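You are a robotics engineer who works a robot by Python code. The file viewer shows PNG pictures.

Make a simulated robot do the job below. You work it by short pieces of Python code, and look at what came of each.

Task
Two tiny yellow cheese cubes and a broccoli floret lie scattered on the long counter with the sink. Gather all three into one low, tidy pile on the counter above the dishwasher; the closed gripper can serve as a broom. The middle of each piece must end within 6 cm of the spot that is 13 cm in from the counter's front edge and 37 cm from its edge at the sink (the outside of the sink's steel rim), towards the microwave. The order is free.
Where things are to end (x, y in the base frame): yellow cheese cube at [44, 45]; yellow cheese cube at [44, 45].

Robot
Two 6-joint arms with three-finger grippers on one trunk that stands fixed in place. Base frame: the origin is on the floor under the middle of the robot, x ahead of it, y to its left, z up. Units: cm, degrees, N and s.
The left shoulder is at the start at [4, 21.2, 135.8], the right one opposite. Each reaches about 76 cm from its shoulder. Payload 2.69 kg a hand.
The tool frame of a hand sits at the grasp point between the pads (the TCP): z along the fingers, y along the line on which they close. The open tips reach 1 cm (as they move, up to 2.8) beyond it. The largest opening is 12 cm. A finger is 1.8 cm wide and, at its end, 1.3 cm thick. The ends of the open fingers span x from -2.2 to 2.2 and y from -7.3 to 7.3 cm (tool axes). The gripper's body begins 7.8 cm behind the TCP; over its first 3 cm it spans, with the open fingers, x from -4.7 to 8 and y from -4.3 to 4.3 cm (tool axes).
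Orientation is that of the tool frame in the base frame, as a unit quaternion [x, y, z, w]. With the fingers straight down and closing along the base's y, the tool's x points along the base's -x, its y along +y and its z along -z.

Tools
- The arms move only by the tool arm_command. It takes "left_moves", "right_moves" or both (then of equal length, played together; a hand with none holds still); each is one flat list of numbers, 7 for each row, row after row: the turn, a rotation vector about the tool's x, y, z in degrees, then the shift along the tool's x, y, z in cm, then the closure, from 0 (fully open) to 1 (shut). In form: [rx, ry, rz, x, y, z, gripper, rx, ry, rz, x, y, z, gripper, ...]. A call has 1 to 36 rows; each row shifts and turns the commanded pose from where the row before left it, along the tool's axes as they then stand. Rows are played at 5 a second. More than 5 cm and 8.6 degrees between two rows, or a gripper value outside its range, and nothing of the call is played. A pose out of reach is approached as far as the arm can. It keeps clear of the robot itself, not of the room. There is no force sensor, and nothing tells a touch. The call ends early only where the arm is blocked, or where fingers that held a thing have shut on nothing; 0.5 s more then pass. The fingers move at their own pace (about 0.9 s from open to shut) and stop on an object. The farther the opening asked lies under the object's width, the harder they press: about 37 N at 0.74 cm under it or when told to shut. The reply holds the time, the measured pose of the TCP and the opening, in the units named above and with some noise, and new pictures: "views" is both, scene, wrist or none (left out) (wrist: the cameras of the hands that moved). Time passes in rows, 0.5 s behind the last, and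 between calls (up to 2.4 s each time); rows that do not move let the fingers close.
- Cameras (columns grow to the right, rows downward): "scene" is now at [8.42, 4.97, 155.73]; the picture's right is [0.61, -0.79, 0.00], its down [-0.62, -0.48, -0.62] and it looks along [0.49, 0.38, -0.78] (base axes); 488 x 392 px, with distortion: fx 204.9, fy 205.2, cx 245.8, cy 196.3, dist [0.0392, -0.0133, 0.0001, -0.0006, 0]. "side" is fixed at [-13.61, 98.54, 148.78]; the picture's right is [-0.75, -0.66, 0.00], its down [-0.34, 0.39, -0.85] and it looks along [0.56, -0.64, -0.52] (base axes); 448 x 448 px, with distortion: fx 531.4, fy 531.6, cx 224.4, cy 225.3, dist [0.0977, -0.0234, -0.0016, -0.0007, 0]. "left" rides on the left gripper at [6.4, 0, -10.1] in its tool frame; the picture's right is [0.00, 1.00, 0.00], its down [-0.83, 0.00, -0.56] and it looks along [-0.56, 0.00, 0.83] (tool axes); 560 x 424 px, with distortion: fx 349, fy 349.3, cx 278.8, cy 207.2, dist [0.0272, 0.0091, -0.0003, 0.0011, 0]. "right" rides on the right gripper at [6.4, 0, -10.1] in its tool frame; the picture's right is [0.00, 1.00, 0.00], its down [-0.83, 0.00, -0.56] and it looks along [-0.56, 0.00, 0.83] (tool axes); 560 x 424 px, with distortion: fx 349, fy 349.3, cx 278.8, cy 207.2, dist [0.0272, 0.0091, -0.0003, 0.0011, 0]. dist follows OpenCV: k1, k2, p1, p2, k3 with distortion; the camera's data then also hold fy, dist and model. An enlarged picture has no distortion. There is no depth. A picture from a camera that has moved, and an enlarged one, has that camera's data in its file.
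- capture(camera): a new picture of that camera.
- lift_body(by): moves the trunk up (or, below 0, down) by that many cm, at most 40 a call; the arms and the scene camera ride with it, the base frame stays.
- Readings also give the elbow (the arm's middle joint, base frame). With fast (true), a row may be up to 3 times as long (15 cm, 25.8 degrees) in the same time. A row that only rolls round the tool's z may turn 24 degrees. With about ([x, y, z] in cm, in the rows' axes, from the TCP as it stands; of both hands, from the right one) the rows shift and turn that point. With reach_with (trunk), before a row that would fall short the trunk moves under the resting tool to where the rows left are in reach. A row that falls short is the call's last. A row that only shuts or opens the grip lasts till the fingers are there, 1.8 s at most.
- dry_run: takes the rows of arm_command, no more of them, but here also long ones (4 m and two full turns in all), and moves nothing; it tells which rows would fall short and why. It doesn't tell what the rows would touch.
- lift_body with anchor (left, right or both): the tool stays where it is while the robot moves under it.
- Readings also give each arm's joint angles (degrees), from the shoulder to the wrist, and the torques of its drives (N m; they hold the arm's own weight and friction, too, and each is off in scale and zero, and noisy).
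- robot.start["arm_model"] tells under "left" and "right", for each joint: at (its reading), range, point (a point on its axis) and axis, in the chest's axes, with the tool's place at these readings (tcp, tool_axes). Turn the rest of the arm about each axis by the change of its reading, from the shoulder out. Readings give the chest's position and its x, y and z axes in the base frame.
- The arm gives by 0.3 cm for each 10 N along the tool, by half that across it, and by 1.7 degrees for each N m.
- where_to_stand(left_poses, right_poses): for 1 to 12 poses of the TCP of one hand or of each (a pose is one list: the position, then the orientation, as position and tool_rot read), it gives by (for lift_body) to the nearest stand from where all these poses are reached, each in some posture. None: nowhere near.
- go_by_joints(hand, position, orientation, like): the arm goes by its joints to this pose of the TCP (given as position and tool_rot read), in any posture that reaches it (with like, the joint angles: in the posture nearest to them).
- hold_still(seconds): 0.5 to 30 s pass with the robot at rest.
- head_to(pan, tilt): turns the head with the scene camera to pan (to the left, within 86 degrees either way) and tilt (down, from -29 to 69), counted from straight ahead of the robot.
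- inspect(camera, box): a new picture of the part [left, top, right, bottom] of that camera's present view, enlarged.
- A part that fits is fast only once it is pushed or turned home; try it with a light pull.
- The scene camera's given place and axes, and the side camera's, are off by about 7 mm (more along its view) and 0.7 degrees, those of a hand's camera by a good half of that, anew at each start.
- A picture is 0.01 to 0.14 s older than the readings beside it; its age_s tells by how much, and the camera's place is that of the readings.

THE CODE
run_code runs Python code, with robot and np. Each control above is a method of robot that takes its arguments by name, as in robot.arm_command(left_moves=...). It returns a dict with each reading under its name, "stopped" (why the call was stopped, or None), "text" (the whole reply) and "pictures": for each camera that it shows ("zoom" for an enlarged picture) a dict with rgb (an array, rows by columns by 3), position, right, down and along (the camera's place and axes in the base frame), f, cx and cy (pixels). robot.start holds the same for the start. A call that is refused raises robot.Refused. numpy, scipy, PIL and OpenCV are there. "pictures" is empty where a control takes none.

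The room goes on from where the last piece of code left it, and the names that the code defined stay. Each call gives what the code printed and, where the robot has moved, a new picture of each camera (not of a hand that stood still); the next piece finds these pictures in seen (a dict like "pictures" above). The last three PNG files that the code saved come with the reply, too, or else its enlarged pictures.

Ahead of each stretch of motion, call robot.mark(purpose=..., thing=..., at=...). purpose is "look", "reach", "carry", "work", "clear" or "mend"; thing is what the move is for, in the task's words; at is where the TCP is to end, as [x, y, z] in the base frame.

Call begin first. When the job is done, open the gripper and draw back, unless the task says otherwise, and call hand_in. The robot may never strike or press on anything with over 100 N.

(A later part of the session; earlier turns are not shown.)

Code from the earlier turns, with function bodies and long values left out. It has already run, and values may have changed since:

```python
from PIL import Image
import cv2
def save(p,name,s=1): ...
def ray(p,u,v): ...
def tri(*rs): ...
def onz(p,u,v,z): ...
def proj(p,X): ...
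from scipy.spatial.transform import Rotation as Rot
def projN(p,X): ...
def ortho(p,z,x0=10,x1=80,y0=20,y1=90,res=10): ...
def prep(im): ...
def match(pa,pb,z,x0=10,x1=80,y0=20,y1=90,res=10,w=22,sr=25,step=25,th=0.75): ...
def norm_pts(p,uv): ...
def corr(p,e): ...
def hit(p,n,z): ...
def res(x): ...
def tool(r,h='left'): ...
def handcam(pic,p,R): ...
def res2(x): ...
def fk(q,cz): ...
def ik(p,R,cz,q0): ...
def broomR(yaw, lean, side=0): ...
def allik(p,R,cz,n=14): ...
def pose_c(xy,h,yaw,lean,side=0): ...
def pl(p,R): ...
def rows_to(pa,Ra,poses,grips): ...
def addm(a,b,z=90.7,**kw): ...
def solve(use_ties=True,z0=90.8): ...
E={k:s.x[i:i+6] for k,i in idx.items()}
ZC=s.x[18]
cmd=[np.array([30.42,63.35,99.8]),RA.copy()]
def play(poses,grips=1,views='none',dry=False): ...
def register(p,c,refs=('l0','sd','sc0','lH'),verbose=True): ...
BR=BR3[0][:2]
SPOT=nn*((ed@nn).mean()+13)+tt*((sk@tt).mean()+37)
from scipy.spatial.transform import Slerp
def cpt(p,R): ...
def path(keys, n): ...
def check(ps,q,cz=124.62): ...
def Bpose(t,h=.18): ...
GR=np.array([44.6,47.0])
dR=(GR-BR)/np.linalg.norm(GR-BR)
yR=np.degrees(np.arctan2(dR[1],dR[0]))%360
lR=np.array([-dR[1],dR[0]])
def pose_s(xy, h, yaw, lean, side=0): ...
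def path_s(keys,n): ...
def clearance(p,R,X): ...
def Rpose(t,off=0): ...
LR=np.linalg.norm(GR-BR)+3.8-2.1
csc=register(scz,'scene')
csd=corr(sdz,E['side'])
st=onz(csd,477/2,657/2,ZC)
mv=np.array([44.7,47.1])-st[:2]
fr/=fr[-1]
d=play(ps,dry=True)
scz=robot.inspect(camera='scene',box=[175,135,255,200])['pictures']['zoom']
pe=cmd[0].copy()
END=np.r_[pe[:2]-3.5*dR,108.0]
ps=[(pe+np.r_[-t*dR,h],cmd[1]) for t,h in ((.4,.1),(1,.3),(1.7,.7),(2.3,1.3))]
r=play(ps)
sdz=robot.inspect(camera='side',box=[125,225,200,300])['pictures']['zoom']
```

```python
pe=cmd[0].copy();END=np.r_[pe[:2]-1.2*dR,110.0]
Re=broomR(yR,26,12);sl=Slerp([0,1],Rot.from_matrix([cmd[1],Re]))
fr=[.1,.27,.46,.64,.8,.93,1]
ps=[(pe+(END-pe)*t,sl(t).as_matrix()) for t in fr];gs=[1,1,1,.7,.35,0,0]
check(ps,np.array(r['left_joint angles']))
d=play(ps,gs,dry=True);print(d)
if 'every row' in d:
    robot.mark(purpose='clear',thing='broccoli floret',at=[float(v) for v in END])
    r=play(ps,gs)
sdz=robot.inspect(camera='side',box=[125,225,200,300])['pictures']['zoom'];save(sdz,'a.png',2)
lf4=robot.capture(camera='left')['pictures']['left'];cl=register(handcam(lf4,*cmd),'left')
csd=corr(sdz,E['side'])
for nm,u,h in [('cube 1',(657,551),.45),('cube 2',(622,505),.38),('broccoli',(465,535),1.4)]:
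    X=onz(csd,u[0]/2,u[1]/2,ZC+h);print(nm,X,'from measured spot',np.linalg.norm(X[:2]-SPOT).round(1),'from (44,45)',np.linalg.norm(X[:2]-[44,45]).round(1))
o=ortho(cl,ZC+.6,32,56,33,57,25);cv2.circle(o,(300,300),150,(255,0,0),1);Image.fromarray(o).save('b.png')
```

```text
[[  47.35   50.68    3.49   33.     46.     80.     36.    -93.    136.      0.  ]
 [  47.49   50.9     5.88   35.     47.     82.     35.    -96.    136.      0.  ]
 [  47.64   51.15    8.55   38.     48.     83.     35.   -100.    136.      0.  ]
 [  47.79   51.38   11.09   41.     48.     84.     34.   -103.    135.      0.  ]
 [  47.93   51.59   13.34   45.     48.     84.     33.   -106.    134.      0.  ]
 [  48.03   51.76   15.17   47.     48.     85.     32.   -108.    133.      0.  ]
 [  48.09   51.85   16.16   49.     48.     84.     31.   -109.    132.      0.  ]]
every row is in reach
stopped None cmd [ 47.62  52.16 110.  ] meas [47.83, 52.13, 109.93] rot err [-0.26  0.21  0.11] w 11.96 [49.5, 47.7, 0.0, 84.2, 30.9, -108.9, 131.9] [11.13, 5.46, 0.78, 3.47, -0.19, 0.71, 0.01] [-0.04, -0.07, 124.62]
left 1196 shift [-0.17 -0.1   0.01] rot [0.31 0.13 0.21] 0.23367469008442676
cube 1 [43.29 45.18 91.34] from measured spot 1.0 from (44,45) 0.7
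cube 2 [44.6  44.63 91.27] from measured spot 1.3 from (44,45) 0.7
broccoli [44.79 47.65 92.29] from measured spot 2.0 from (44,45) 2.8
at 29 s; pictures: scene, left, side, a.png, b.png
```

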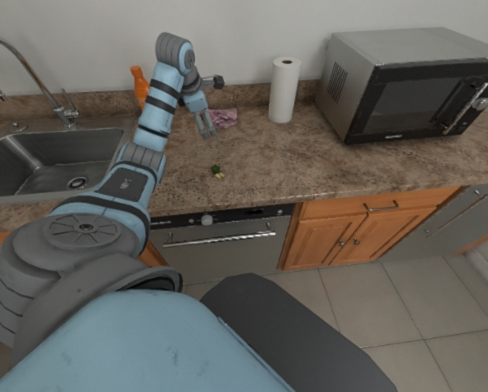

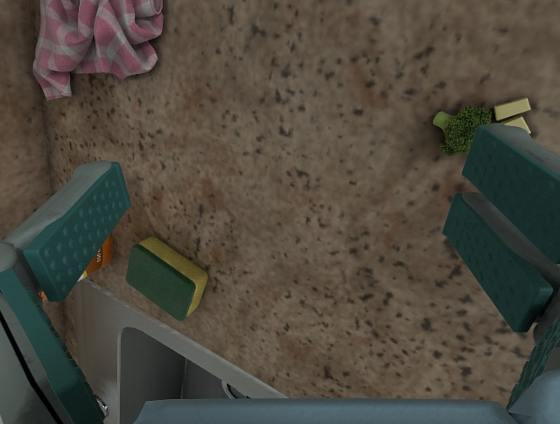

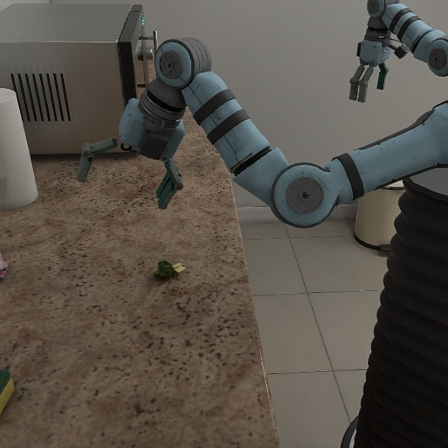

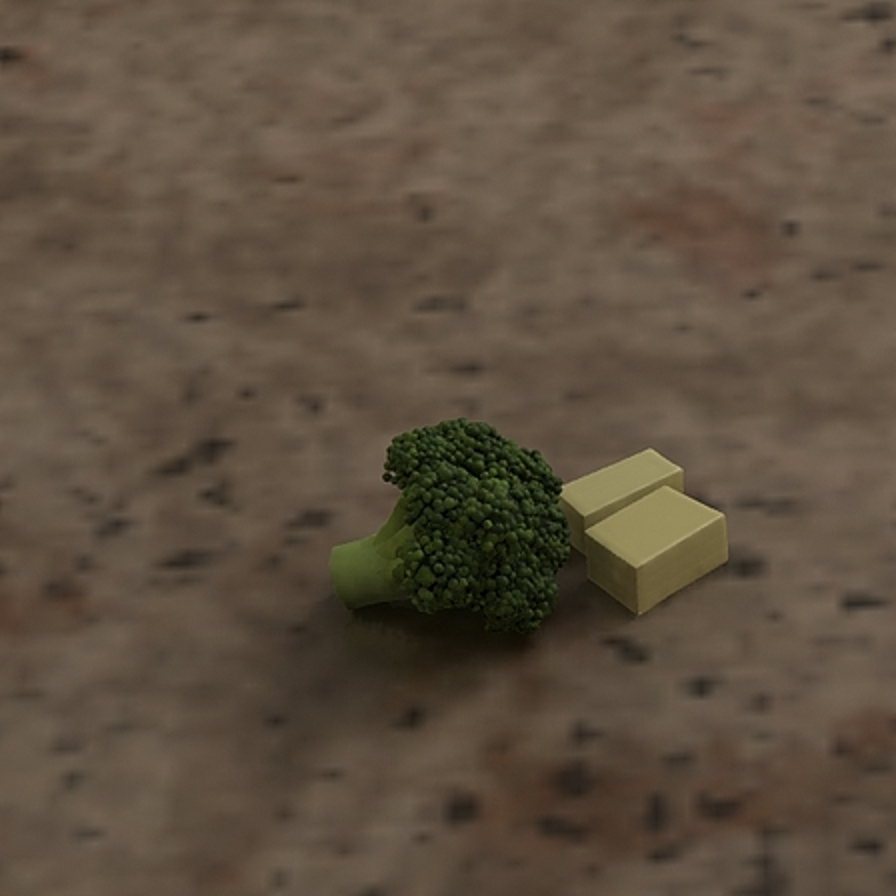

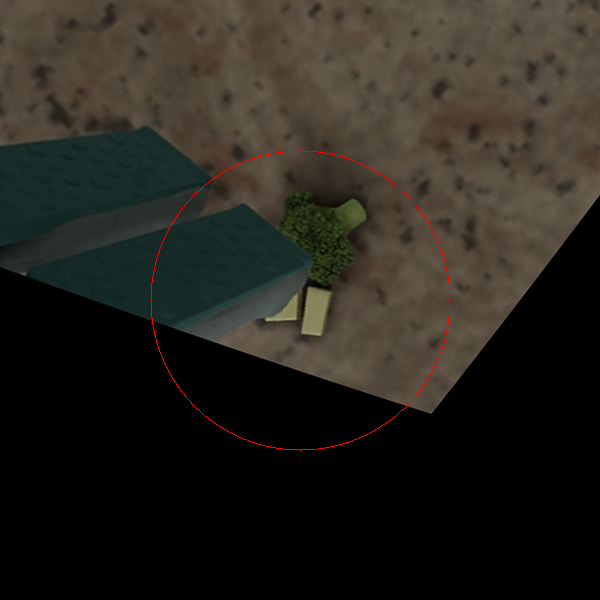

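Request:
hand_in()

```text
Handed in.
```

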